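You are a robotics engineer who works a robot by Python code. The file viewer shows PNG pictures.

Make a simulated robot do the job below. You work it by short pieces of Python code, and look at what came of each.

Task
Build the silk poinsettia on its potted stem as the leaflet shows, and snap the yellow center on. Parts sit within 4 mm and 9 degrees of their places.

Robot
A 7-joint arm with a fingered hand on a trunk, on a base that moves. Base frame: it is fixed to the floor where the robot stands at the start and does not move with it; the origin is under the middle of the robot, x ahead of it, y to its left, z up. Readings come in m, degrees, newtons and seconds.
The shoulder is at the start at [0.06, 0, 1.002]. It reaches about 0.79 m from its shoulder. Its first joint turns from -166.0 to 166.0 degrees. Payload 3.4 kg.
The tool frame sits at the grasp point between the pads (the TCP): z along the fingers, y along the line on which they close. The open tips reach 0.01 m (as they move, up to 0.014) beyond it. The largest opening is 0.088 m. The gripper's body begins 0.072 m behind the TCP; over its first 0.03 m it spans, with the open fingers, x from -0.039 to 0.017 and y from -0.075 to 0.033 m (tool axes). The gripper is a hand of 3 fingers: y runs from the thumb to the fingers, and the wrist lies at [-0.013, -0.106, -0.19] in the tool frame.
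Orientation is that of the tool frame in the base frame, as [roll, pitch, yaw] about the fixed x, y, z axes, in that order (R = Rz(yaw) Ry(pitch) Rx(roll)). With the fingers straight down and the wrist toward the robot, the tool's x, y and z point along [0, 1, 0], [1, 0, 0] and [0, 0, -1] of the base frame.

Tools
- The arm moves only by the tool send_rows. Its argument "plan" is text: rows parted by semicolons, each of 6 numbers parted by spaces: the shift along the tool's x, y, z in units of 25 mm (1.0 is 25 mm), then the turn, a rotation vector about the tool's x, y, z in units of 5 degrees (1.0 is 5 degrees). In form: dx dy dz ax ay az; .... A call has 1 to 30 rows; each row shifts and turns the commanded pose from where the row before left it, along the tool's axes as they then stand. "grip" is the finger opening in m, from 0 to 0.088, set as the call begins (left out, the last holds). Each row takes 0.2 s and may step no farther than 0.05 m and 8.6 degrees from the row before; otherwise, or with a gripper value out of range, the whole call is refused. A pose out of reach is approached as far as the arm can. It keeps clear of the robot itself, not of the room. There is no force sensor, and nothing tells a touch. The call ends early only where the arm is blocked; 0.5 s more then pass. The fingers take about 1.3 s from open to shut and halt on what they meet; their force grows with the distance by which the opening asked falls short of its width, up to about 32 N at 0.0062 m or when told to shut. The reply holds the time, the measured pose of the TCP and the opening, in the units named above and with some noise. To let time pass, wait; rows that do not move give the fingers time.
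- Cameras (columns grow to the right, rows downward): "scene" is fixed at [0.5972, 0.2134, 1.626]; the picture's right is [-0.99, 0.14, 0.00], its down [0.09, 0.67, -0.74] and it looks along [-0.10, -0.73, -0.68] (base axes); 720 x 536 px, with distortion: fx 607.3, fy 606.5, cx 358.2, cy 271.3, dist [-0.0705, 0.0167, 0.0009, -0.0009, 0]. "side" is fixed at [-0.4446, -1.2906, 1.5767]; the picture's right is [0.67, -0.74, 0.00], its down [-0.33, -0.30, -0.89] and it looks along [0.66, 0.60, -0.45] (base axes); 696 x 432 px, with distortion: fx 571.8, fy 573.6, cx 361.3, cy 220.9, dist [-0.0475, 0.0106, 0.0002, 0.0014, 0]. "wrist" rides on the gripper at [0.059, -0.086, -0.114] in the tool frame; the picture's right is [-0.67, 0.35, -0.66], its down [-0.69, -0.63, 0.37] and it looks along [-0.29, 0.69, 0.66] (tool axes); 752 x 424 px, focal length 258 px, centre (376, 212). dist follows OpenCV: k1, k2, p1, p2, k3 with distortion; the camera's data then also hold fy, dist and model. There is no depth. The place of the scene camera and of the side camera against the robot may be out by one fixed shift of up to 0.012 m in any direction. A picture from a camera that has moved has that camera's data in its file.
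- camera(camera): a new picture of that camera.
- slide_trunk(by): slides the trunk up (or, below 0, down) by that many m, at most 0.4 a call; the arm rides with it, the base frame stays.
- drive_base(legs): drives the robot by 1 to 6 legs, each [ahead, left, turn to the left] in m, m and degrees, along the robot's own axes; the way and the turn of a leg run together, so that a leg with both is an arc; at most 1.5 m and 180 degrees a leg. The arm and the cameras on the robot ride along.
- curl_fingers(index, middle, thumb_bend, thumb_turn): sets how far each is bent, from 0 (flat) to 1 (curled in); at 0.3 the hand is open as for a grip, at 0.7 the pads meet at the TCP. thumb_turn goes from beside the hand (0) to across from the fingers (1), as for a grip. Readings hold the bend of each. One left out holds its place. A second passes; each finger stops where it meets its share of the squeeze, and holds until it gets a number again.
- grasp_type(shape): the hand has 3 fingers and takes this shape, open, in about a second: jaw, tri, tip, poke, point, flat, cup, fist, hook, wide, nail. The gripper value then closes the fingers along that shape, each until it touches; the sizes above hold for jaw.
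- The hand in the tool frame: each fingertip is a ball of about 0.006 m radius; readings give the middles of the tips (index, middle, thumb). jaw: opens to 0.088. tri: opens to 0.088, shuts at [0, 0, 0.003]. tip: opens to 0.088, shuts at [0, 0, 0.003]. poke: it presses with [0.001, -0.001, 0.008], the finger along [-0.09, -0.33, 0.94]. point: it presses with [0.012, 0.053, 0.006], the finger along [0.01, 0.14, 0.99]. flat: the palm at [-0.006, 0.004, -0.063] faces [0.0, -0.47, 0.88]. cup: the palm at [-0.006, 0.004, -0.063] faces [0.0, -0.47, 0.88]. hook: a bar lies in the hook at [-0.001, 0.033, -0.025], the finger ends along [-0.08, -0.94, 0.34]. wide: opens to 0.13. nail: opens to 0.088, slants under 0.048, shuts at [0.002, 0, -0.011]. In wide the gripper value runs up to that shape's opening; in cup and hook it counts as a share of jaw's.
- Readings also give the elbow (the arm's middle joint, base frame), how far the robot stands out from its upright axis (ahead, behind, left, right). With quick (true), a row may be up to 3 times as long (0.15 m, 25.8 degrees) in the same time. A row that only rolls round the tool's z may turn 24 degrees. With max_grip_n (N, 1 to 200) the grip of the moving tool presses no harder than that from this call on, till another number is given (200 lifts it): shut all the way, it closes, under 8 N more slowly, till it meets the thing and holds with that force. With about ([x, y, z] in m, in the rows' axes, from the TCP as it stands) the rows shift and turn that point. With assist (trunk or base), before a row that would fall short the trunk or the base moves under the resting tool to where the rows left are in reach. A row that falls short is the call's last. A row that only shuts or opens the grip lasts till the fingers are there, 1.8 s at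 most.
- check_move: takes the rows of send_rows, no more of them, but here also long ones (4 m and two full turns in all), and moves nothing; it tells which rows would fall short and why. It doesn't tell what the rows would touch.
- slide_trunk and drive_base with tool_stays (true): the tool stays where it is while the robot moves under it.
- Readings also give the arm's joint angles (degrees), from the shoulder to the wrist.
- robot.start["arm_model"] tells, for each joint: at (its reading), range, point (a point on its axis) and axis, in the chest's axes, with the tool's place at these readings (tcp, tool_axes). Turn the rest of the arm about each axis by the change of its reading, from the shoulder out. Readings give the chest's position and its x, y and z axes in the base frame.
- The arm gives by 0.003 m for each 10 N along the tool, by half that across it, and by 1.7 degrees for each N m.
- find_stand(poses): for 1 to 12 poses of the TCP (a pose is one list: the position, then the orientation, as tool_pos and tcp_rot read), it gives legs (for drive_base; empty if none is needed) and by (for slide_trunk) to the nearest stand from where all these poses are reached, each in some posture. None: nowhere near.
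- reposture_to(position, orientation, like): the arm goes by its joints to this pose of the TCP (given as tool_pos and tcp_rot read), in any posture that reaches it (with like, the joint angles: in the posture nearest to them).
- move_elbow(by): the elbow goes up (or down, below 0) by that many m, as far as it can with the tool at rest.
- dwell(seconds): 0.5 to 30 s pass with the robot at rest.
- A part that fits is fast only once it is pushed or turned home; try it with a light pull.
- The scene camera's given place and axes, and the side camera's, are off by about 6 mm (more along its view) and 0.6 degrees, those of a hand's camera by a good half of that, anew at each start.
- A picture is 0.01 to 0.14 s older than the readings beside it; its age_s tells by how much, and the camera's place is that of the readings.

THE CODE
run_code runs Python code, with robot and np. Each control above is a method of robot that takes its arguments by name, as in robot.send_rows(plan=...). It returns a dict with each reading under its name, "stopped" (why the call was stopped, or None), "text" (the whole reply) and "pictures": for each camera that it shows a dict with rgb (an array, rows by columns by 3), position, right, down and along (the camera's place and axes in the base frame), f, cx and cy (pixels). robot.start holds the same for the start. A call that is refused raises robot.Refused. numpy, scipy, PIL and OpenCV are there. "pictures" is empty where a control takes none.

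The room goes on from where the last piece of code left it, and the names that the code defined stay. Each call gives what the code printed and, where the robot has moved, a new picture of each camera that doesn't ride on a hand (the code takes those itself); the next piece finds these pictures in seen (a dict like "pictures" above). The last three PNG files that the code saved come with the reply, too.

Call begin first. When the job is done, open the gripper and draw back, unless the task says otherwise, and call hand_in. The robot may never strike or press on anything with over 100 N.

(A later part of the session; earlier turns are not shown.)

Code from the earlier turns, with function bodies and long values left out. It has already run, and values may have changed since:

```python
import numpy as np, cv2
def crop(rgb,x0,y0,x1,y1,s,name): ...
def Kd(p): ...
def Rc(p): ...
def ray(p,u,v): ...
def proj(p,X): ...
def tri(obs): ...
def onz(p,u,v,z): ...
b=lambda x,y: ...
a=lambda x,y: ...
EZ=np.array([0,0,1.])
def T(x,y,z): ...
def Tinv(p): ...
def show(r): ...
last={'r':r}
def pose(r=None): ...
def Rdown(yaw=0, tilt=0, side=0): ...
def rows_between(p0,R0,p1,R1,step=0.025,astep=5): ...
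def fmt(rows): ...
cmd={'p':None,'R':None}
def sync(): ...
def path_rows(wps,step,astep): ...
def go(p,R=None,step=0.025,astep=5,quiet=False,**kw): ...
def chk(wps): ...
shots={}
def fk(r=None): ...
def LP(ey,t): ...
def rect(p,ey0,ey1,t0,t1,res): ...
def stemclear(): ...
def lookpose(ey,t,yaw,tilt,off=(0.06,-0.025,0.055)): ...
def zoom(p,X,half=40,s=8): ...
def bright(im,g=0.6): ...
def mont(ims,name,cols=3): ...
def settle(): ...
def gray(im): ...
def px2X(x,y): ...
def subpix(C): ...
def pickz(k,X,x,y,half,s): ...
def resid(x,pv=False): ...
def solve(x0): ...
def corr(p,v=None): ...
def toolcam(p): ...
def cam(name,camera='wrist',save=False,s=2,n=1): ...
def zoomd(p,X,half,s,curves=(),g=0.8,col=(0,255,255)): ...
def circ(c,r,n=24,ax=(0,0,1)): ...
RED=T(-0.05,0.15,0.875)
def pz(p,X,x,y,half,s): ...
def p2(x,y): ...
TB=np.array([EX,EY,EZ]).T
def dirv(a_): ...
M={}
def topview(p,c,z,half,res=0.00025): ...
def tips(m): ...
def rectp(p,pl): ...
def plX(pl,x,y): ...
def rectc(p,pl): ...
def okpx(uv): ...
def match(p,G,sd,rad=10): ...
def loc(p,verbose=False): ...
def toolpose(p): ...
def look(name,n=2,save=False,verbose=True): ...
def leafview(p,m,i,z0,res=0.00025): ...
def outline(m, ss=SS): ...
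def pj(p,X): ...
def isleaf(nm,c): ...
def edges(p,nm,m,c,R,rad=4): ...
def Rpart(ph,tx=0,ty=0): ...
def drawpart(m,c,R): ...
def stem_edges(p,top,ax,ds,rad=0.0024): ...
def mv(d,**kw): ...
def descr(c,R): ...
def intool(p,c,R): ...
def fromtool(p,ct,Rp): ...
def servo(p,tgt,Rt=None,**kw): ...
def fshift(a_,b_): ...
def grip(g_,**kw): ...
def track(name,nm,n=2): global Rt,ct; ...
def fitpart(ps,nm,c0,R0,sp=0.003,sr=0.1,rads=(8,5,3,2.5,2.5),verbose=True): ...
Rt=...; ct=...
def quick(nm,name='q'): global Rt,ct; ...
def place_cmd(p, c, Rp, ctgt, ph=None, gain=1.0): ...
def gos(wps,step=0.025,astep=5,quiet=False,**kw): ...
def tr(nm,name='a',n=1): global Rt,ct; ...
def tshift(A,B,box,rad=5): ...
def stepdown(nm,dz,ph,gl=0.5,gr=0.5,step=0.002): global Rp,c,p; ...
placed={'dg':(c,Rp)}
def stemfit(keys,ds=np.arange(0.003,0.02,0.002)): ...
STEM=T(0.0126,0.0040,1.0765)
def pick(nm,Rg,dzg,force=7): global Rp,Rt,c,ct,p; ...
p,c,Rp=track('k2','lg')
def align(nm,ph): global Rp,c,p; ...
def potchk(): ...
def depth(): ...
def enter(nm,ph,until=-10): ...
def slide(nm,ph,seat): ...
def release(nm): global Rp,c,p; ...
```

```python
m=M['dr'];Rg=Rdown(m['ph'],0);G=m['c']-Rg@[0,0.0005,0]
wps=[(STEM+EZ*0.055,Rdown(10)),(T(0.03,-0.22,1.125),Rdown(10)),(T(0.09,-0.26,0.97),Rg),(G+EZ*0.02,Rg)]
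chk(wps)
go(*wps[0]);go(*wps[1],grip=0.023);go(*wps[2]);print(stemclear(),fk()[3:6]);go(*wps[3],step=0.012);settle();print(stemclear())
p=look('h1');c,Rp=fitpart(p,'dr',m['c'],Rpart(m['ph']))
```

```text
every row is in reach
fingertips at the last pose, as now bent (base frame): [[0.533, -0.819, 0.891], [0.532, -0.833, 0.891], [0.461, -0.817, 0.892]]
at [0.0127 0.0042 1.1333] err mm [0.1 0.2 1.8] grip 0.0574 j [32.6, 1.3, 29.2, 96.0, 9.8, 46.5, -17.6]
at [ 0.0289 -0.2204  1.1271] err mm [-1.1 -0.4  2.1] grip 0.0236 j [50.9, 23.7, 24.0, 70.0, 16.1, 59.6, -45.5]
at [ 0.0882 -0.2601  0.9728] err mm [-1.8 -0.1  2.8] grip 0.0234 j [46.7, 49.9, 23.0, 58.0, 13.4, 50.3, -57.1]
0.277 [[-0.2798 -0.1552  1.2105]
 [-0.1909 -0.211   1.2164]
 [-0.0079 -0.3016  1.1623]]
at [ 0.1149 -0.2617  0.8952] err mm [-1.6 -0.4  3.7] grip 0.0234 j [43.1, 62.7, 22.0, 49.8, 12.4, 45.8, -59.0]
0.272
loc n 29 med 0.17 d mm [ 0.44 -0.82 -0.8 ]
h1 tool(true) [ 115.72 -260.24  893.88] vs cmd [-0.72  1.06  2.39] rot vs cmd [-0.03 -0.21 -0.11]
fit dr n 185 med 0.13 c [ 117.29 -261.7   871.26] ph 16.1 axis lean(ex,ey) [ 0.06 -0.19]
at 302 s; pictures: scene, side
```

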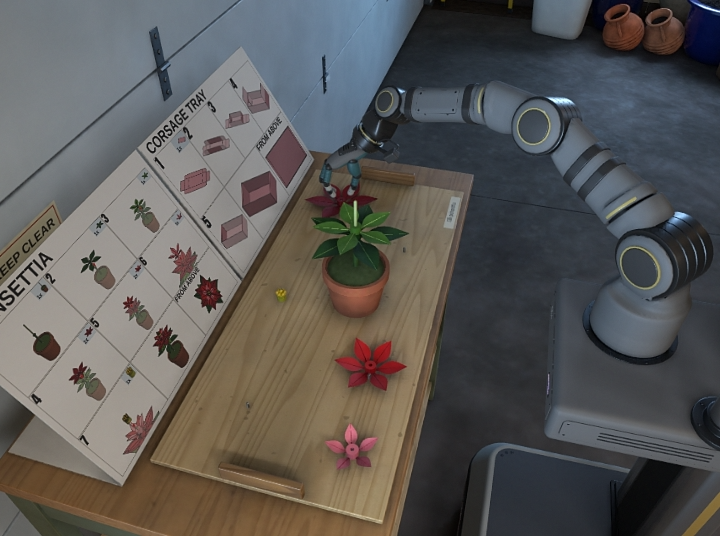

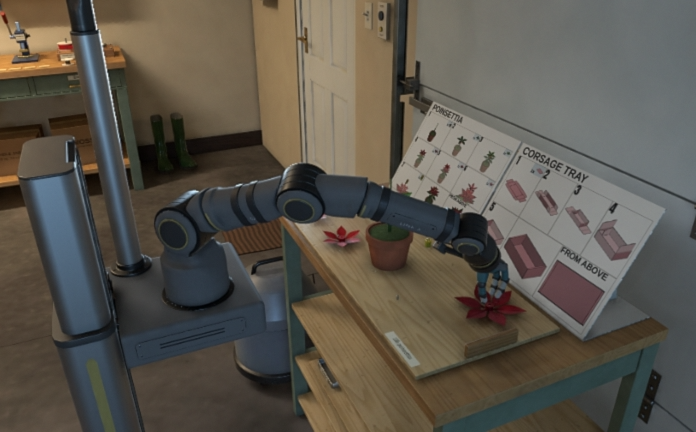

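```python
Rg=Rdown(16,0)
pick('dr',Rg,0.0028,force=6)
mv([0,0,0.006],step=0.001);settle();p,c,Rp=track('k1','dr')
mv([0,0,0.014],step=0.002);settle();p,c,Rp=track('k2','dr')
mont([zoomd(shots[k],fromtool(shots[k],ct,Rt)[0],70,5,drawpart(m,*fromtool(shots[k],ct,Rt)),g=0.6) for k in('h4','k2')],'m.png',2)
```

```text
loc n 17 med 0.2 d mm [-0.24 -0.23 -1.34]
h2 tool(true) [ 117.25 -262.56  879.29] vs cmd [-0.28  0.34  2.37] rot vs cmd [-0.11 -0.38 -0.21]
loc n 17 med 0.15 d mm [-0.58 -0.12 -1.48]
h3 tool(true) [ 116.56 -261.11  875.3 ] vs cmd [-0.53  1.07  3.37] rot vs cmd [-0.26 -0.55 -0.44]
fit dr n 162 med 0.13 c [ 116.5  -261.5   871.84] ph 15.8 axis lean(ex,ey) [-1.68  0.64]
[-0.3537 -0.1703  3.4587]
grip 0.0116 [[0.0066, 0.0108, 0.0024], [-0.0067, 0.0101, 0.0031], [-0.0002, -0.013, 0.0016]]
loc n 17 med 0.23 d mm [-0.33 -0.02  0.42]
h4 tool(true) [ 116.32 -261.71  874.95] vs cmd [-0.77  0.46  3.02] rot vs cmd [-0.25 -0.35 -0.24]
fit dr n 167 med 0.15 c [ 116.31 -261.75  872.37] ph 20.6 axis lean(ex,ey) [-0.2   0.42]
[-0.028  -0.0148  2.5774]
at [ 0.1164 -0.2629  0.8805] err mm [-0.7 -0.7  2.6] grip 0.0124 j [43.1, 64.5, 22.1, 49.3, 12.5, 44.7, -59.9]
loc n 17 med 0.13 d mm [-0.56 -0.41 -0.14]
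k1 tool(true) [ 116.44 -261.37  879.53] vs cmd [-0.65  0.8   1.6 ] rot vs cmd [-0.19 -0.56 -0.33]
fit dr n 166 med 0.15 c [ 116.32 -261.29  876.88] ph 19.5 axis lean(ex,ey) [-1.44  1.83]
  in tool [ 0.12 -0.1   2.65] axis [ 2.02 -0.73] grip 0.0124
at [ 0.1159 -0.2627  0.8946] err mm [-1.2 -0.5  2.7] grip 0.0134 j [43.1, 62.9, 22.0, 49.5, 12.4, 45.9, -59.0]
loc n 25 med 0.12 d mm [ 0.36  0.3  -0.68]
k2 tool(true) [ 116.01 -260.77  894.13] vs cmd [-1.08  1.4   2.2 ] rot vs cmd [-0.17 -0.59 -0.46]
fit dr n 169 med 0.14 c [ 116.15 -260.52  891.52] ph 20.3 axis lean(ex,ey) [0.34 0.9 ]
  in tool [0.2  0.2  2.61] axis [0.66 0.76] grip 0.0134
at 313 s; pictures: scene, side, m.png
```

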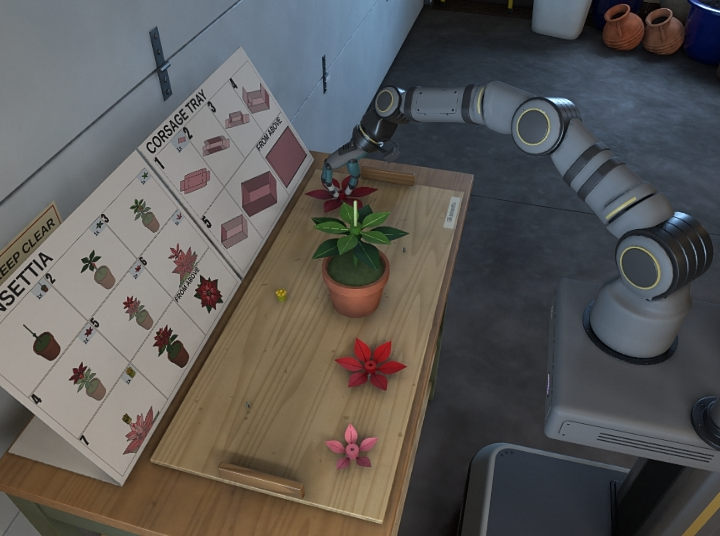

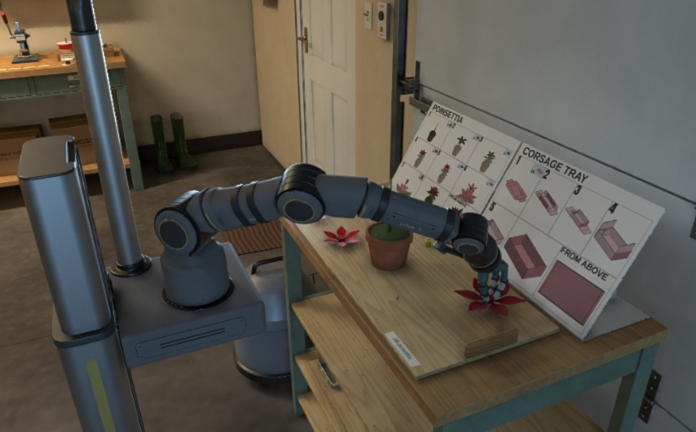

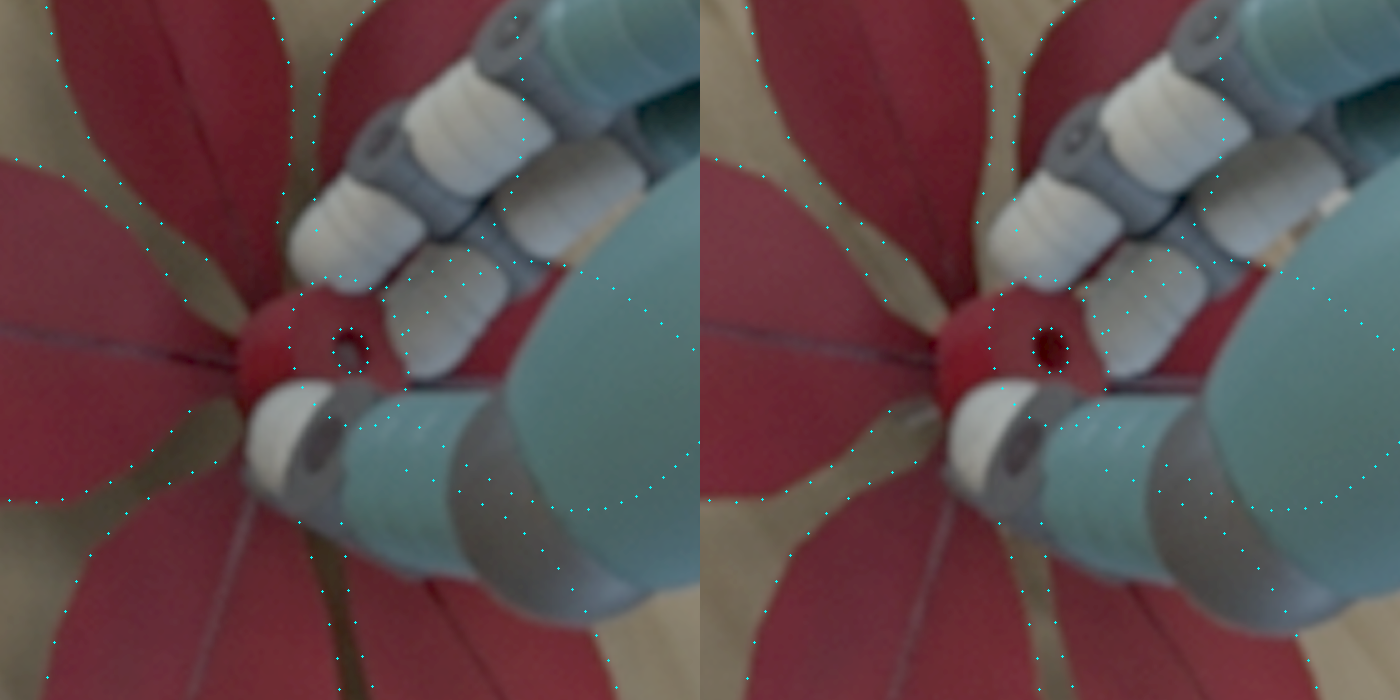

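```python
wps=[(T(0.09,-0.25,0.96),None),(T(0.02,-0.225,1.125),None),(STEM+EZ*0.048,Rdown(32))]
chk(wps)
go(*wps[0],step=0.012);go(*wps[1],step=0.016);quick('dr');go(*wps[2],step=0.015);settle()
SC0=cam('sc0','scene',n=4);SD0=cam('sd0','side',n=4)
align('dr',36.3)
mont([zoomd(p,c,50,6,drawpart(M['dr'],c,Rp)+[circ(STEM,0.0025,12)],g=0.6),zoomd(cam('sc','scene',n=3),c,30,10),zoomd(cam('sd','side',n=3),c,30,10)],'m.png',3)
```

```text
every row is in reach
fingertips at the last pose, as now bent (base frame): [[0.517, -0.526, 1.124], [0.519, -0.541, 1.124], [0.494, -0.538, 1.125]]
at [ 0.0882 -0.2493  0.9636] err mm [-1.8  0.7  3.6] grip 0.0135 j [46.8, 48.8, 23.3, 61.8, 13.8, 47.8, -57.5]
at [ 0.019  -0.223   1.1271] err mm [-1.   2.   2.1] grip 0.0135 j [53.1, 24.8, 25.2, 68.4, 18.0, 64.2, -52.3]
317.9 in tool [0.13 0.33 2.68] axis [0.92 0.99] yaw 4.38 grip 0.0135 [0.65, 0.66, 0.63, 1.0]
at [0.012  0.0058 1.1287] err mm [-0.6  1.8  4.2] grip 0.0124 j [40.6, 7.3, 34.7, 91.0, 22.0, 54.9, -47.2]
t 322.8 bottom-stem [-0.43  1.97 34.28] ph 35.2 lean [-2.9  1.3] | in tool [0.39 0.18 2.61] [ 2.3 -1.7] | vs cmd [-1.   1.8  1.9] 0.0124
t 324.7 bottom-stem [ 0.68 -0.35 11.78] ph 36.0 lean [ 0.1 -0. ] | in tool [0.3  0.28 2.77] [ 2.1 -1.4] | vs cmd [-0.5  1.5  0.8] 0.0124
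t 326.2 bottom-stem [ 0.16 -0.4   6.19] ph 36.5 lean [0.1 0. ] | in tool [0.3  0.25 2.74] [ 2.1 -1.4] | vs cmd [-0.3  1.1  1. ] 0.0124
t 327.5 bottom-stem [-0.41  0.72  3.38] ph 37.2 lean [ 2.  -0.8] | in tool [0.22 0.49 2.85] [ 0.3 -0.2] | vs cmd [-0.5  1.6  1.4] 0.0123
at 328 s; pictures: scene, side, m.png
```

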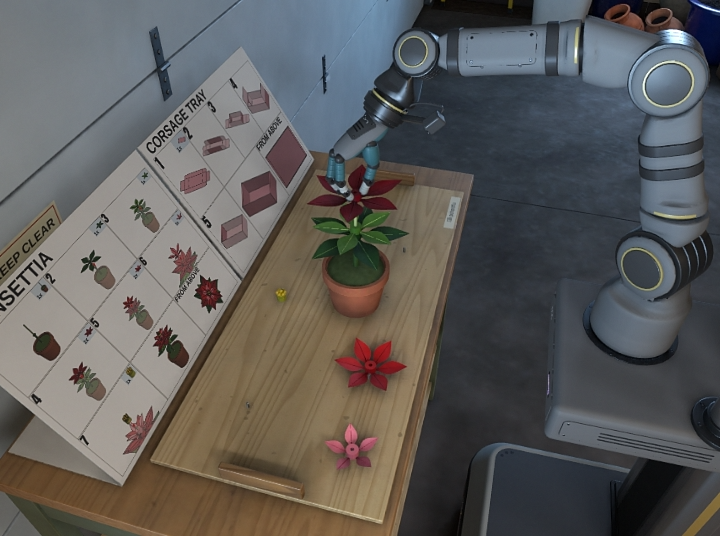

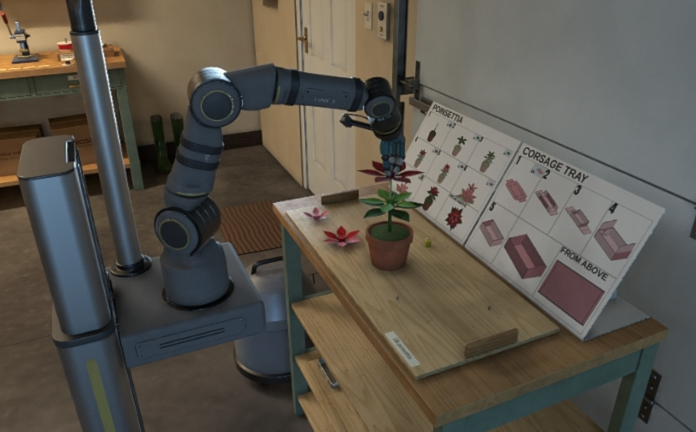

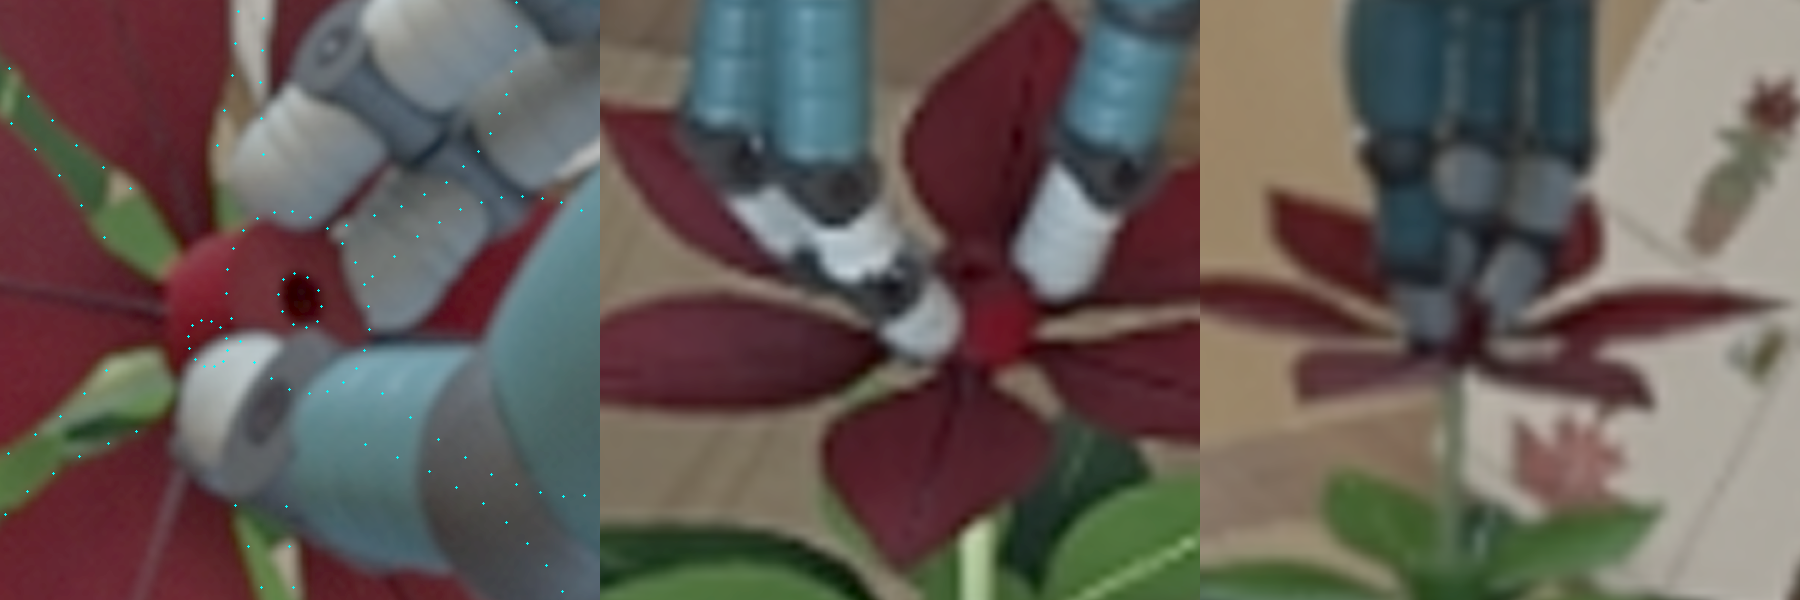

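```python
stepdown('dr',0.0012,36.3,gl=0.7,gr=0.8)
ok=enter('dr',36.3)
if ok: ok=slide('dr',36.3,-47.2)
mont([zoomd(p,c,100,3,drawpart(M['dr'],c,Rp),g=0.6),zoomd(cam('sc','scene',n=3),c,50,6),zoomd(cam('sd','side',n=3),c,50,6)],'m.png',3)
```

```text
t 329.1 bottom-stem [0.48 0.28 1.69] ph 36.3 lean [ 0.6 -0.2] | in tool [0.3  0.49 2.88] [ 0.2 -0.1] | vs cmd [0.2 1.6 1. ] 0.0123
    pot px: body [ 0.01 -0.02  1.  ] side [-0.   -0.01  1.  ]
t 330.3 bottom-stem [-0.08  0.6   0.19] ph 36.3 lean [ 0.6 -0.2] | in tool [0.23 0.48 2.91] [ 0.2 -0.2] | vs cmd [-0.   2.2  1. ] 0.0123
    pot px: body [ 0.   -0.02  1.  ] side [ 0.   -0.02  1.  ]
t 331.3 bottom-stem [ 0.33 -0.94 -1.11] ph 36.3 lean [ 0.1 -0.3] | in tool [0.26 0.5  2.88] [ 0.2 -0.2] | vs cmd [0.3 0.9 1.2] 0.0123
    pot px: body [ 0.02 -0.02  1.  ] side [ 0.   -0.01  1.  ]
t 332.3 bottom-stem [-0.14  0.21 -2.16] ph 36.4 lean [-0.6  0.9] | in tool [0.25 0.45 2.7 ] [ 1.6 -0.1] | vs cmd [-0.1  1.7  1.4] 0.0123
    pot px: body [ 0.02 -0.01  1.  ] side [-0.01 -0.01  1.  ]
t 333.3 bottom-stem [-0.11 -0.15 -3.7 ] ph 36.4 lean [-1.6  0.7] | in tool [0.27 0.47 2.72] [ 2. -1.] | vs cmd [-0.5  1.6  1.4] 0.0123
    pot px: body [ 0.02 -0.    1.  ] side [-0.   -0.01  1.  ]
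t 334.6 bottom-stem [ 0.11 -0.17 -7.07] ph 36.8 lean [-0.2  1.5] | in tool [0.03 0.51 2.64] [2.8 0. ] | vs cmd [-0.4  1.9  1. ] 0.0123
    pot px: body [0.02 0.01 1.  ] side [0.   0.01 1.  ]
t 335.9 bottom-stem [-0.12 -0.1  -9.26] ph 36.6 lean [0.2 0.1] | in tool [0.02 0.52 2.66] [ 2.2 -0.1] | vs cmd [-0.5  1.7  1.8] 0.0123
    pot px: body [0.03 0.02 1.  ] side [-0.02 -0.    1.  ]
t 337.3 bottom-stem [ -0.34  -0.04 -12.45] ph 28.7 lean [0.2 0. ] | in tool [0.17 0.6  2.71] [ 2.1 -0.2] | vs cmd [-0.7  1.6  1.6] 0.012
    pot px: body [0.03 0.   1.  ] side [-0.01 -0.01  1.  ]
t 339.2 bottom-stem [ -0.02   0.14 -21.34] ph 36.7 lean [ 0.3 -0.1] | in tool [0.02 0.42 2.93] [ 1.8 -0.1] | vs cmd [-0.5  1.9  2. ] 0.0109
    pot px: body [0.03 0.01 1.  ] side [-0.01 -0.01  1.  ]
t 341.2 bottom-stem [  0.57  -0.95 -29.97] ph 36.6 lean [-0.3  0.1] | in tool [0.15 0.44 2.13] [ 2.2 -0.2] | vs cmd [0.  0.8 1.5] 0.0135
    pot px: body [ 0.03 -0.    1.  ] side [-0.01  0.02  1.  ]
held up
at 341 s; pictures: scene, side, m.png
```

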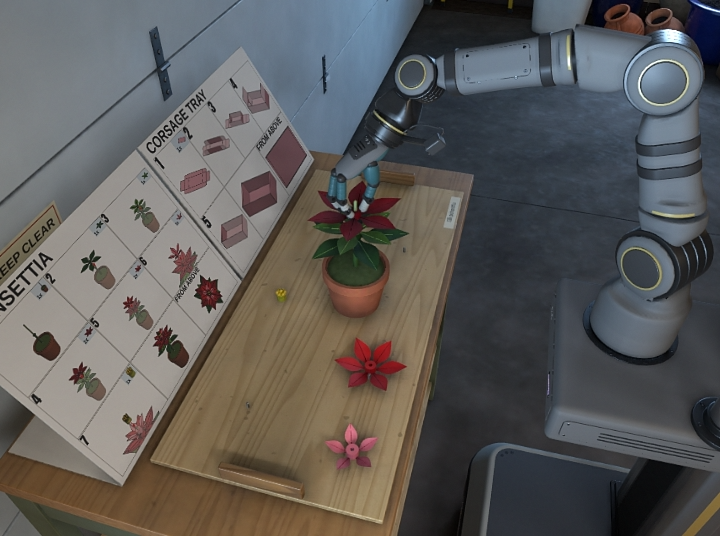

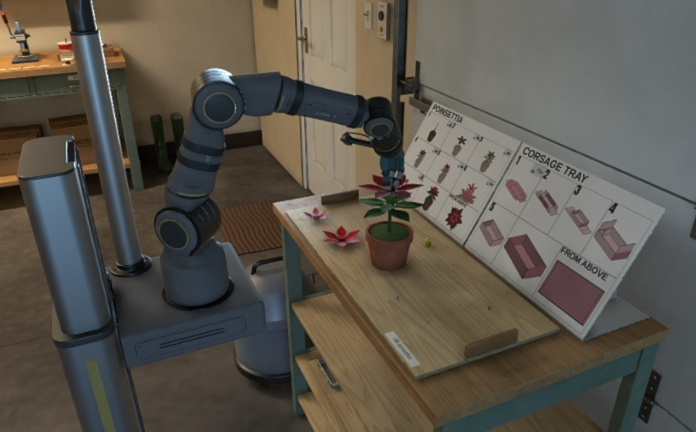

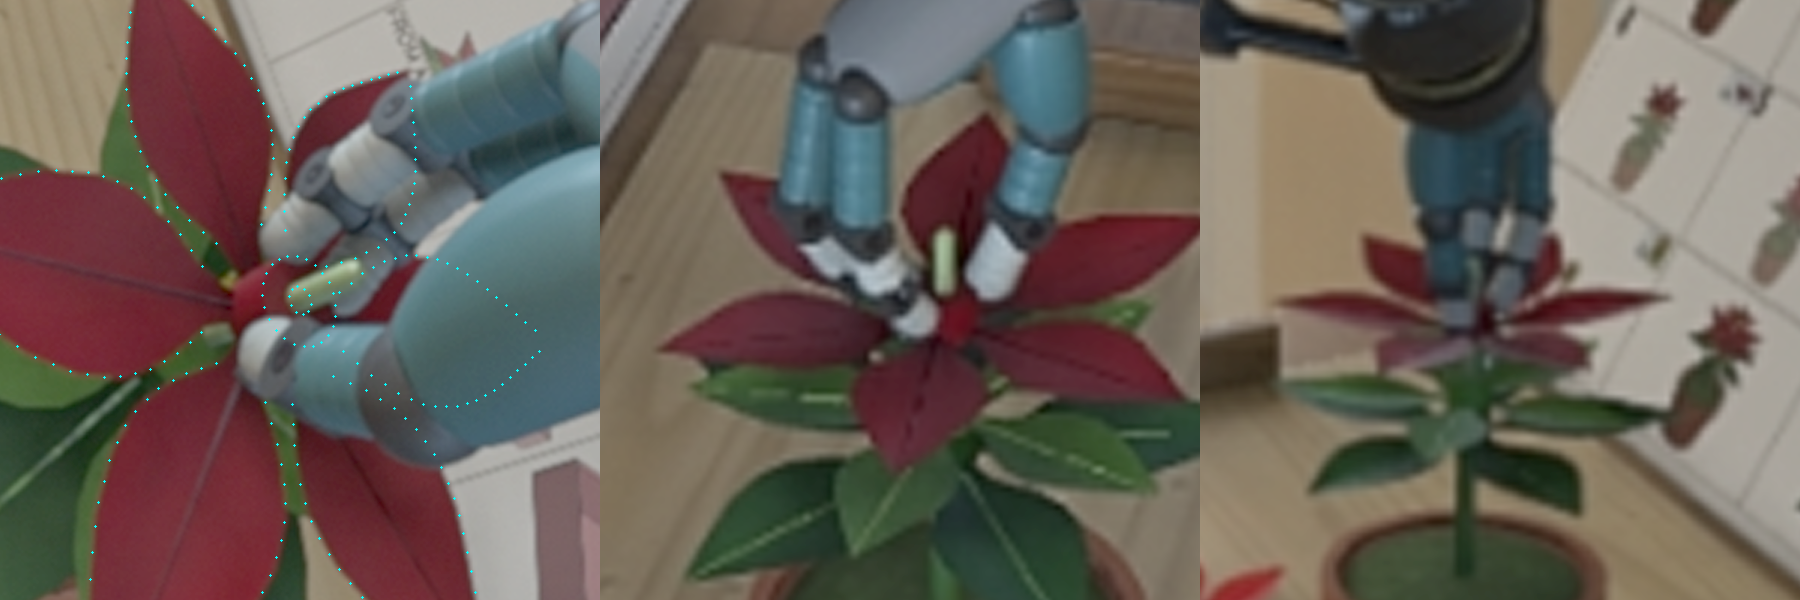

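```python
ok=slide('dr',36.3,-47.2)
```

```text
t 342.9 bottom-stem [ -0.3    0.18 -38.83] ph 36.5 lean [1.4 0.2] | in tool [0.01 0.3  2.66] [1.2 1.2] | vs cmd [-0.2  1.7  2.2] 0.0117
    pot px: body [0.03 0.   1.  ] side [-0.02 -0.    1.  ]
t 344.2 bottom-stem [ -0.55  -0.38 -44.13] ph 34.0 lean [-0.6  0.2] | in tool [0.   0.52 2.3 ] [2.2 0.2] | vs cmd [-1.   1.2  0.9] 0.0123
    pot px: body [0.03 0.01 1.  ] side [-0.01 -0.01  1.  ]
t 345.7 bottom-stem [  0.13  -0.03 -45.59] ph 33.9 lean [0.1 0.2] | in tool [0.12 0.2  2.19] [1.9 0.2] | vs cmd [-0.2  1.5  1.4] 0.0124
    pot px: body [0.04 0.   1.  ] side [-0.01 -0.    1.  ]
t 347.1 bottom-stem [  0.25   0.2  -47.14] ph 38.8 lean [-0.2 -0.1] | in tool [-0.05  0.03  2.54] [1.8 0.1] | vs cmd [-0.1  1.8  1.4] 0.0113
    pot px: body [0.05 0.01 1.  ] side [-0.01 -0.02  1.  ]
at 347 s; pictures: scene, side
```

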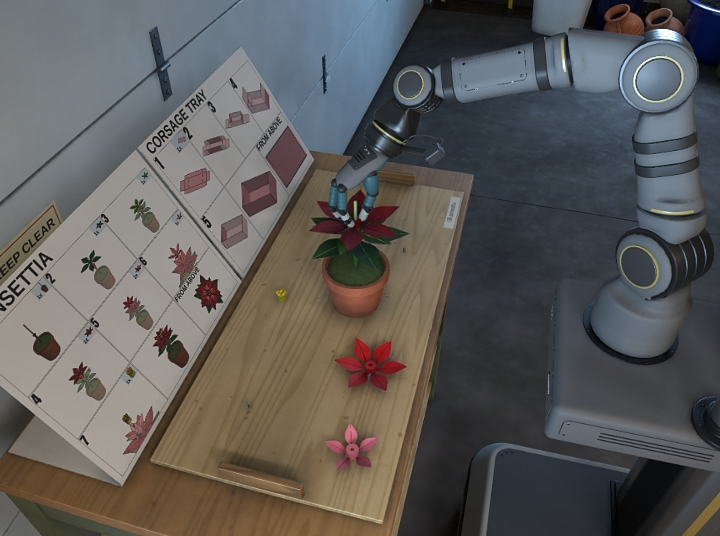

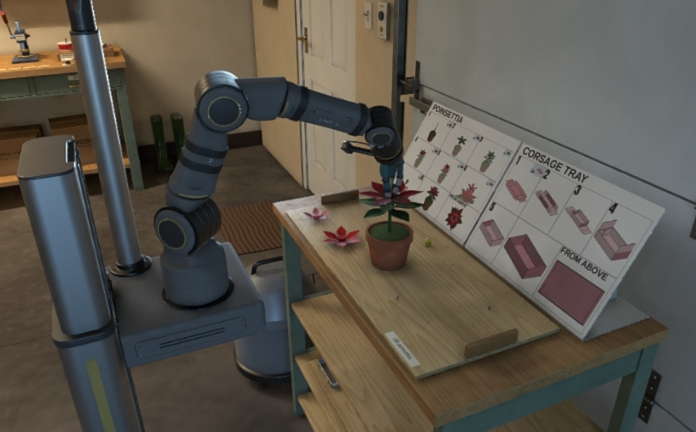

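```python
stepdown('dr',-0.0003,36.3,gl=0.3,gr=0.6)
release('dr')
```

```text
t 348.4 bottom-stem [  0.24   0.14 -46.82] ph 36.5 lean [ 0.1 -2.4] | in tool [0.06 0.13 2.94] [-0.2 -1. ] | vs cmd [0.  1.1 1.8] 0.0099
    pot px: body [0.02 0.01 1.  ] side [-0.01 -0.02  1.  ]
grip 0.0268 [[0.0069, 0.0193, 0.0035], [-0.0067, 0.0188, 0.0028], [-0.0001, -0.0215, 0.0026]]
loc n 100 med 0.07 d mm [ 0.45 -0.19 -1.25]
r0 tool(true) [  12.94    3.4  1046.43] vs cmd [0.15 1.16 2.61] rot vs cmd [-0.28 -0.6  -0.04]
fit dr n 155 med 0.28 c [  12.12    3.51 1042.59] ph 36.1 axis lean(ex,ey) [-1.23 -0.26]
loc n 98 med 0.07 d mm [-0.34 -0.66 -0.54]
r1 tool(true) [  12.2     2.45 1059.7 ] vs cmd [-0.58  0.21  0.88] rot vs cmd [-0.26 -0.62 -0.04]
fit dr n 170 med 0.33 c [  12.49    3.55 1042.41] ph 35.7 axis lean(ex,ey) [ 0.07 -0.08]
grip 0.0592 [[0.0076, 0.0354, 0.0028], [-0.0074, 0.0355, 0.0033], [0.0001, -0.0365, 0.0016]]
loc n 104 med 0.09 d mm [ 0.11 -0.7   0.2 ]
r2 tool(true) [  14.52    3.67 1106.57] vs cmd [1.73 1.44 1.57] rot vs cmd [-0.23 -0.58  0.05]
fit dg n 70 med 0.08 c [  13.93    3.2  1014.52] ph -17.1 axis lean(ex,ey) [ 0.17 -0.27]
fit lg n 18 med 0.22 c [  11.51    5.74 1031.44] ph 13.1 axis lean(ex,ey) [-0.7   8.92]
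fit dr n 206 med 0.32 c [  13.05    3.26 1042.41] ph 35.8 axis lean(ex,ey) [ 0.29 -0.1 ]
    pot px: body [0.02 0.   1.  ] side [-0.01 -0.    1.  ]
at 356 s; pictures: scene, side, r2.png
```

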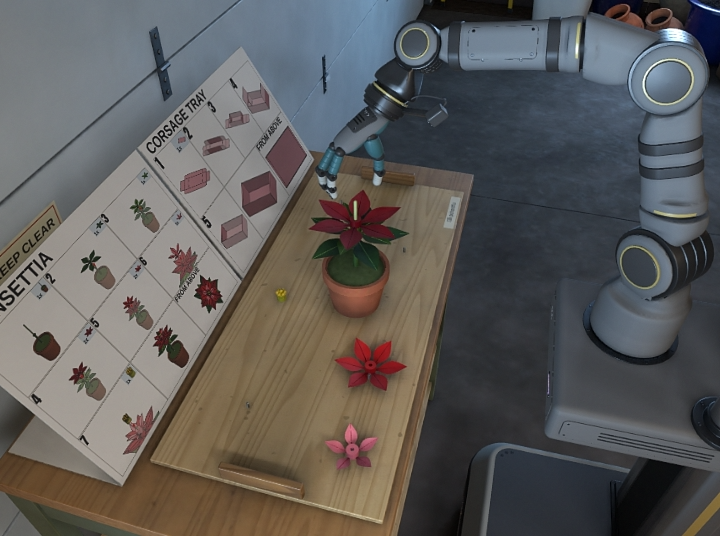

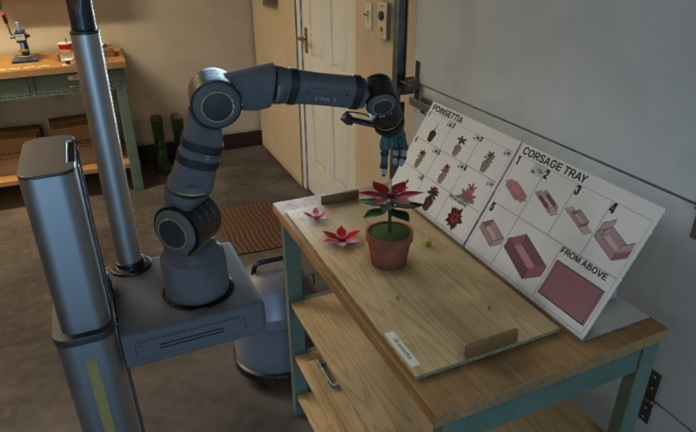

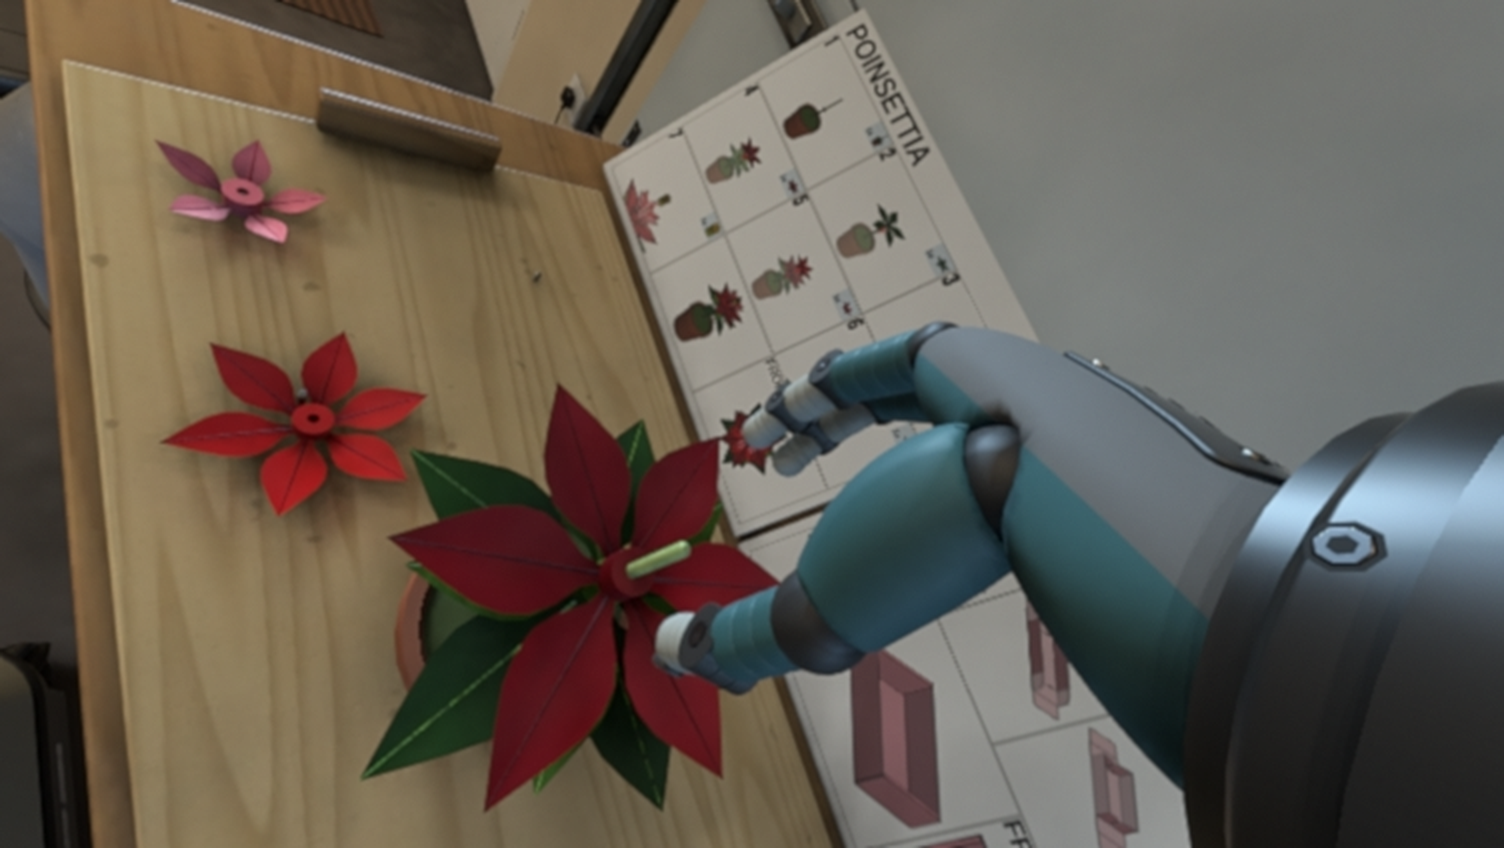

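```python
placed['lg']=(T(0.0126,0.0036,1.0297),Rpart(13.7))
peg,e=tri([(shots[k],*pz(shots[k],RED,x,y,35,6)) for k,(x,y) in {'c6':(93,230),'s0':(101,178),'s1':(190,159),'s6':(97,173)}.items()]);d=Tinv(peg)-Tinv(M['rd']['c']);print('peg',d*1000,np.degrees(np.arctan2(d[1],d[0])),e)
m=M['rd'];Rg=Rdown(m['ph'],0);G=m['c']-Rg@[0,0.0005,0]
wps=[(STEM+EZ*0.055,Rdown(20)),(T(-0.05,0.19,1.13),Rg),(T(-0.05,0.18,0.95),Rg),(G+EZ*0.02,Rg)]
chk(wps)
go(*wps[0]);go(*wps[1],grip=0.022);print(fk()[3:6]);go(*wps[2]);print(stemclear(),fk()[3:6]);go(*wps[3],step=0.012);settle();print(stemclear())
p=look('h1',save=True);c,Rp=fitpart(p,'rd',m['c'],Rpart(m['ph']))
```

```text
peg [-2.7552 16.7955 -2.5435] 99.31619502998575 [0.0005, 0.0002, 0.0006, 0.0003]
every row is in reach
fingertips at the last pose, as now bent (base frame): [[0.544, -0.382, 0.891], [0.54, -0.397, 0.891], [0.471, -0.371, 0.891]]
at [0.0128 0.0054 1.1346] err mm [0.2 1.4 3.1] grip 0.0592 j [41.0, 4.1, 36.3, 93.1, 15.9, 50.4, -31.5]
at [-0.0487  0.1918  1.1328] err mm [1.3 1.8 2.8] grip 0.021 j [30.3, -5.2, 57.0, 100.5, -10.8, 47.4, 24.8]
[[-0.432   0.024   1.3292]
 [-0.3408  0.072   1.3498]
 [-0.1532  0.165   1.3216]]
at [-0.0472  0.1798  0.9525] err mm [ 2.8 -0.2  2.5] grip 0.021 j [21.3, 13.8, 52.9, 122.4, -63.6, 25.5, 72.9]
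0.187 [[-0.3552 -0.0073  1.3161]
 [-0.2756  0.0494  1.2777]
 [-0.1524  0.1545  1.142 ]]
at [-0.0488  0.1475  0.8925] err mm [1.7 0.7 1. ] grip 0.021 j [15.5, 19.6, 40.7, 127.9, -93.7, 19.7, 98.6]
0.156
loc n 92 med 0.05 d mm [-0.26 -0.18  0.29]
h1 tool(true) [-49.2  148.13 892.27] vs cmd [1.29 1.32 0.73] rot vs cmd [-0.22 -0.43 -0.18]
fit rd n 188 med 0.17 c [-50.22 146.35 871.8 ] ph 8.4 axis lean(ex,ey) [ 0.37 -0.01]
at 364 s; pictures: scene, side, h1.png
```

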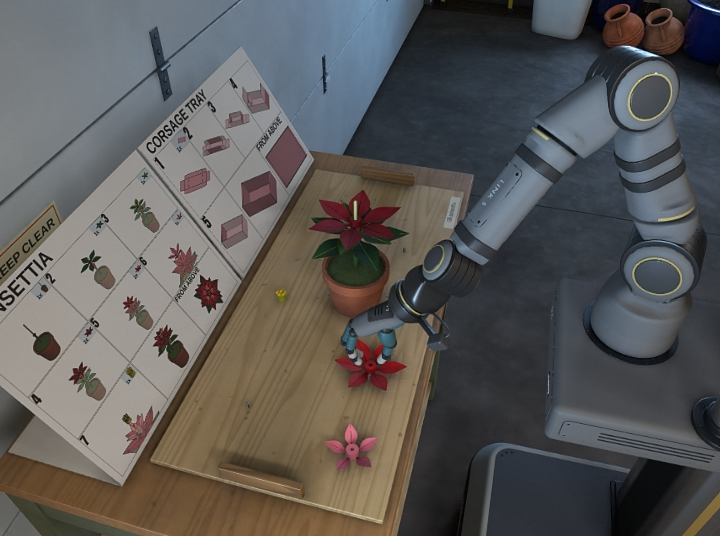

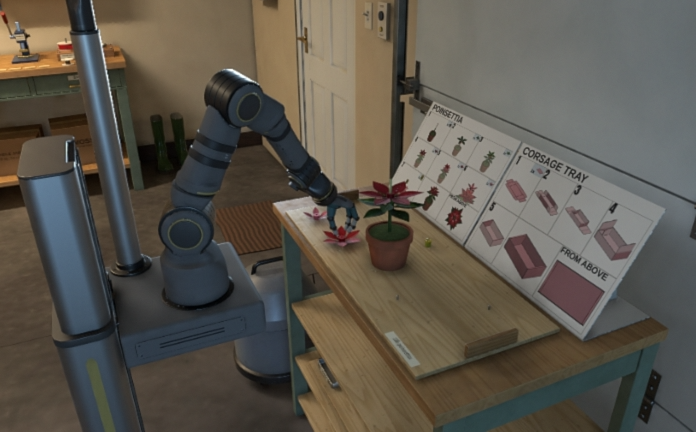

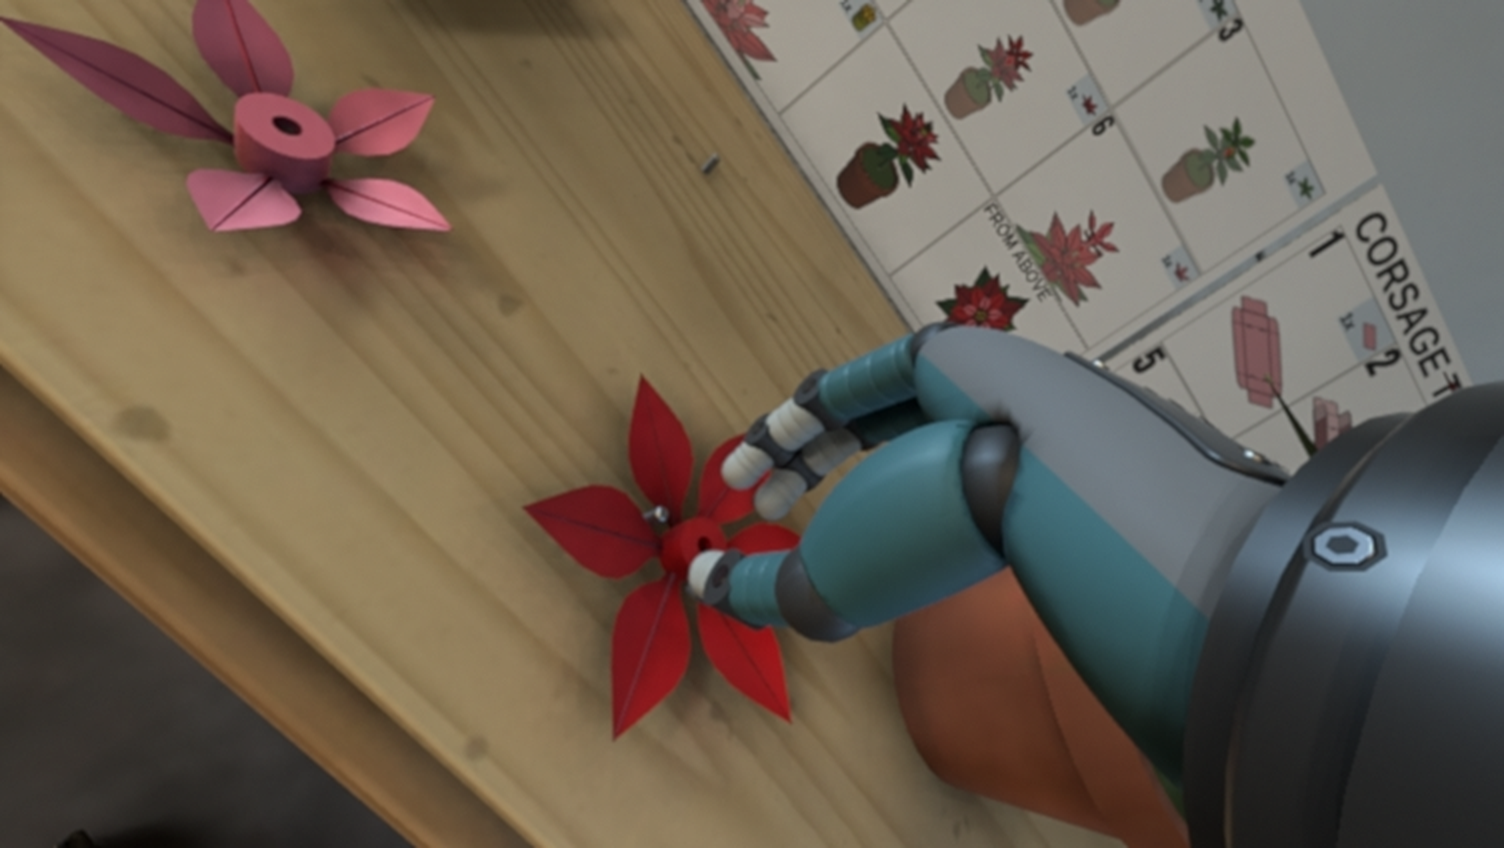

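```python
pick('rd',Rg,0.0036,force=5)
mv([0,0,0.006],step=0.001);settle();p,c,Rp=track('k1','rd')
mv([0,0,0.010],step=0.002);settle();p,c,Rp=track('k2','rd')
mont([zoomd(shots[k],fromtool(shots[k],ct,Rt)[0],60,5,drawpart(m,*fromtool(shots[k],ct,Rt)),g=0.6) for k in('h3','h4','k2')],'m.png',3)
```

```text
loc n 89 med 0.07 d mm [-1.15 -0.28 -0.48]
h2 tool(true) [-51.17 146.32 880.38] vs cmd [0.84 1.36 1.01] rot vs cmd [-0.15 -0.32 -0.36]
loc n 87 med 0.06 d mm [-0.35 -1.11 -1.02]
h3 tool(true) [-49.61 145.99 876.4 ] vs cmd [1.96 1.08 2.31] rot vs cmd [-0.07 -0.25 -0.05]
fit rd n 152 med 0.15 c [-50.21 146.22 871.57] ph 8.4 axis lean(ex,ey) [-0.34  0.16]
[ 0.3153 -0.5599  4.8304]
grip 0.0103 [[0.0077, 0.0107, 0.0021], [-0.007, 0.0111, 0.0031], [0.0005, -0.0114, 0.0031]]
loc n 88 med 0.05 d mm [0.13 0.15 0.32]
h4 tool(true) [-49.79 145.8  875.92] vs cmd [1.78 0.89 1.83] rot vs cmd [-0.13 -0.2  -0.06]
fit rd n 159 med 0.15 c [-49.69 146.35 871.61] ph 9.8 axis lean(ex,ey) [0.26 0.03]
[0.531  0.1852 4.309 ]
at [-0.0496  0.1445  0.8823] err mm [ 2.  -0.4  2.2] grip 0.0089 j [15.3, 21.4, 39.7, 128.1, -98.3, 19.4, 101.9]
loc n 87 med 0.06 d mm [-0.92 -1.49  0.21]
k1 tool(true) [-50.12 146.15 881.78] vs cmd [1.44 1.24 1.69] rot vs cmd [-0.12 -0.19 -0.02]
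fit rd n 165 med 0.2 c [-51.3  146.64 873.13] ph 6.9 axis lean(ex,ey) [-2.68  8.26]
  in tool [ 0.66 -1.08  8.65] axis [ 8.61 -1.52] grip 0.0088
at [-0.0493  0.1446  0.8933] err mm [ 2.3 -0.3  3.2] grip 0.0002 j [15.9, 19.1, 40.3, 128.2, -92.3, 18.4, 96.6]
loc n 90 med 0.07 d mm [-0.83 -0.72 -0.72]
k2 tool(true) [-50.33 145.76 891.9 ] vs cmd [1.24 0.85 1.81] rot vs cmd [-0.13 -0.21 -0.06]
fit rd n 182 med 0.18 c [-51.26 141.9  871.58] ph 3.8 axis lean(ex,ey) [ 0.35 -0.02]
  in tool [-3.69 -1.47 20.31] axis [-0.04  0.25] grip 0.0002
at 377 s; pictures: scene, side, m.png
```

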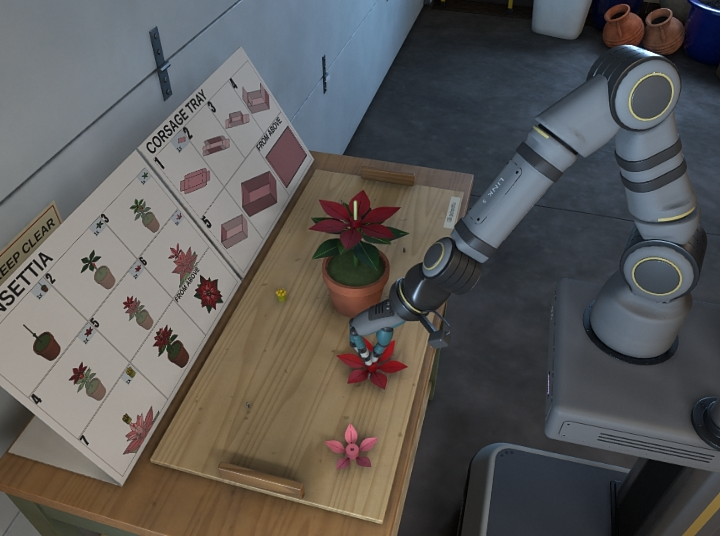

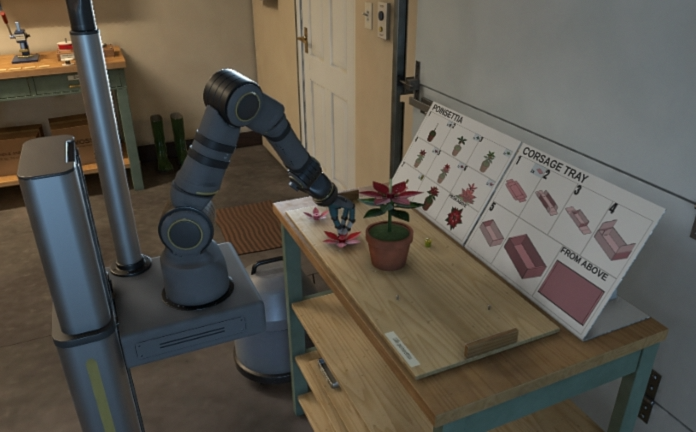

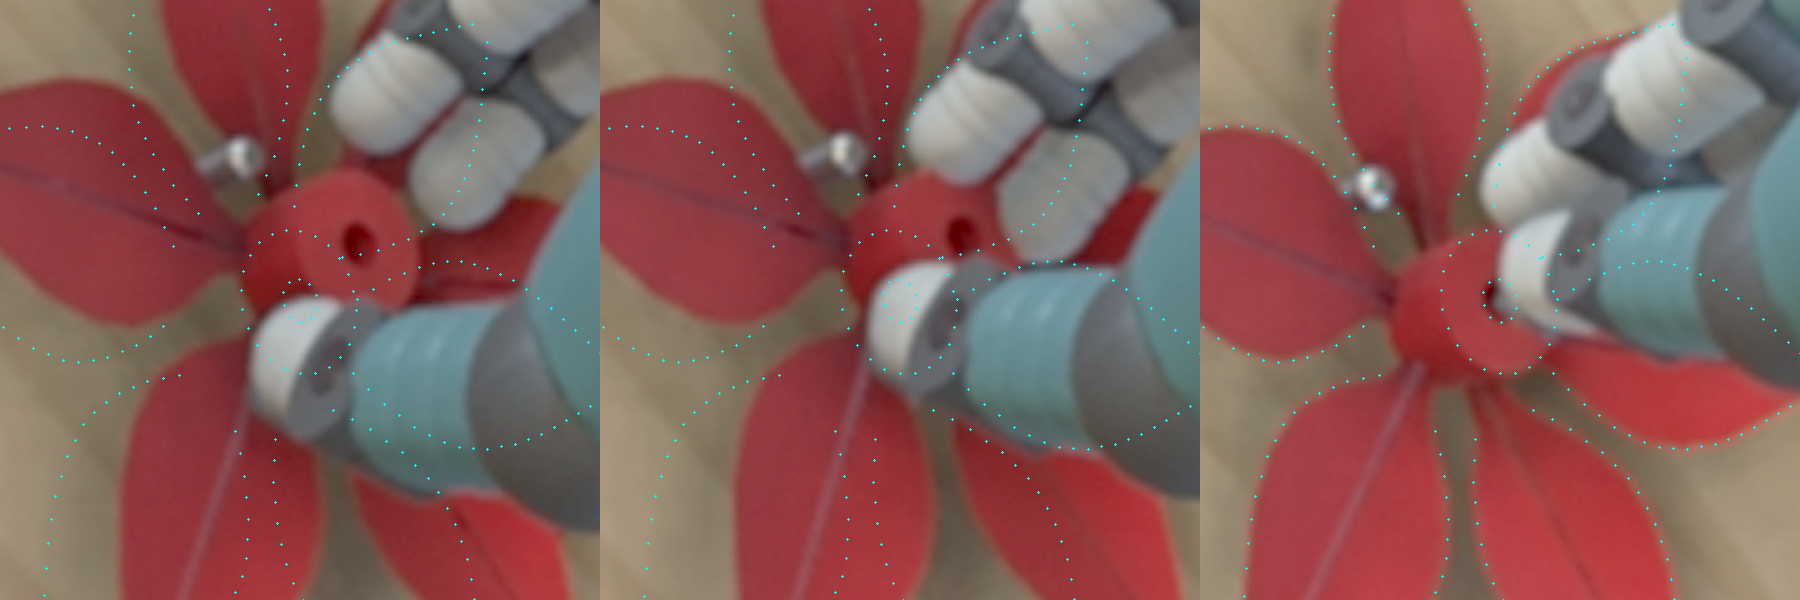

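```python
def phase(Rp): Rq=TB.T@Rp;return np.degrees(np.arctan2(Rq[1,0],Rq[0,0]))
mv([0,0,0.008],quiet=True);r=robot.grasp_type(shape='tri');last['r']=r;grip(0.021)
Rg=Rdown(phase(Rp)-30,0);G=c-Rg@[0,0.0005,0]
go(G+EZ*0.02-TB@[0.001,0.001,0.001],Rg,step=0.005,astep=4);settle();print(stemclear())
p=look('h1');c,Rp=fitpart(p,'rd',c,Rp)
def approach(nm,Rg,dzg):
    global p,c,Rp,ct,Rt
    G=c-Rg@[0,0.0003,0];G[2]=0.8715
    servo(p,G+EZ*0.009,Rg,step=0.003);p=look('h2')
    servo(p,G+EZ*dzg,Rg,step=0.002);p=look('h3')
    c,Rp=fitpart(p,nm,c,Rp);ct,Rt=intool(p,c,Rp);print(ct*1000,fshift('h2','h3')[:3])
approach('rd',Rg,0.003)
mont([zoomd(shots['h3'],c,60,5,drawpart(m,c,Rp),g=0.6),zoomd(cam('sc','scene',n=3),c,30,10),zoomd(cam('sd','side',n=3),c,30,10)],'m.png',3)
```

```text
grip 0.022 [[0.0068, 0.0158, 0.003], [-0.0063, 0.0155, 0.0036], [-0.0003, -0.0169, 0.0027]]
at [-0.0512  0.1412  0.8927] err mm [1.5 0.1 2.1] grip 0.022 j [4.3, 24.4, 39.4, 121.3, -77.3, 46.7, 117.3]
0.151
loc n 64 med 0.08 d mm [-0.14  0.45 -1.35]
h1 tool(true) [-51.15 142.79 891.85] vs cmd [1.56 1.68 1.27] rot vs cmd [-0.1  -0.4  -0.35]
fit rd n 190 med 0.16 c [-50.69 142.1  870.75] ph 3.7 axis lean(ex,ey) [-0.05 -0.26]
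loc n 58 med 0.09 d mm [ 0.24 -1.4  -1.65]
h2 tool(true) [-51.29 142.38 880.82] vs cmd [1.24 1.82 1.59] rot vs cmd [-0.4  -0.27 -0.21]
loc n 57 med 0.09 d mm [ 0.04 -0.19 -0.21]
h3 tool(true) [-49.82 142.16 875.85] vs cmd [2.38 1.76 2.94] rot vs cmd [-0.05 -0.62 -0.08]
fit rd n 157 med 0.14 c [-50.3  142.15 870.72] ph 3.7 axis lean(ex,ey) [0.55 0.15]
[-0.2666 -0.4427  5.1261] [('idx', array([-1.23,  1.73,  0.99])), ('mid', array([-0.25,  0.6 ,  0.98])), ('thumb', array([ 0.78, -1.11,  0.99]))]
at 390 s; pictures: scene, side, m.png
```

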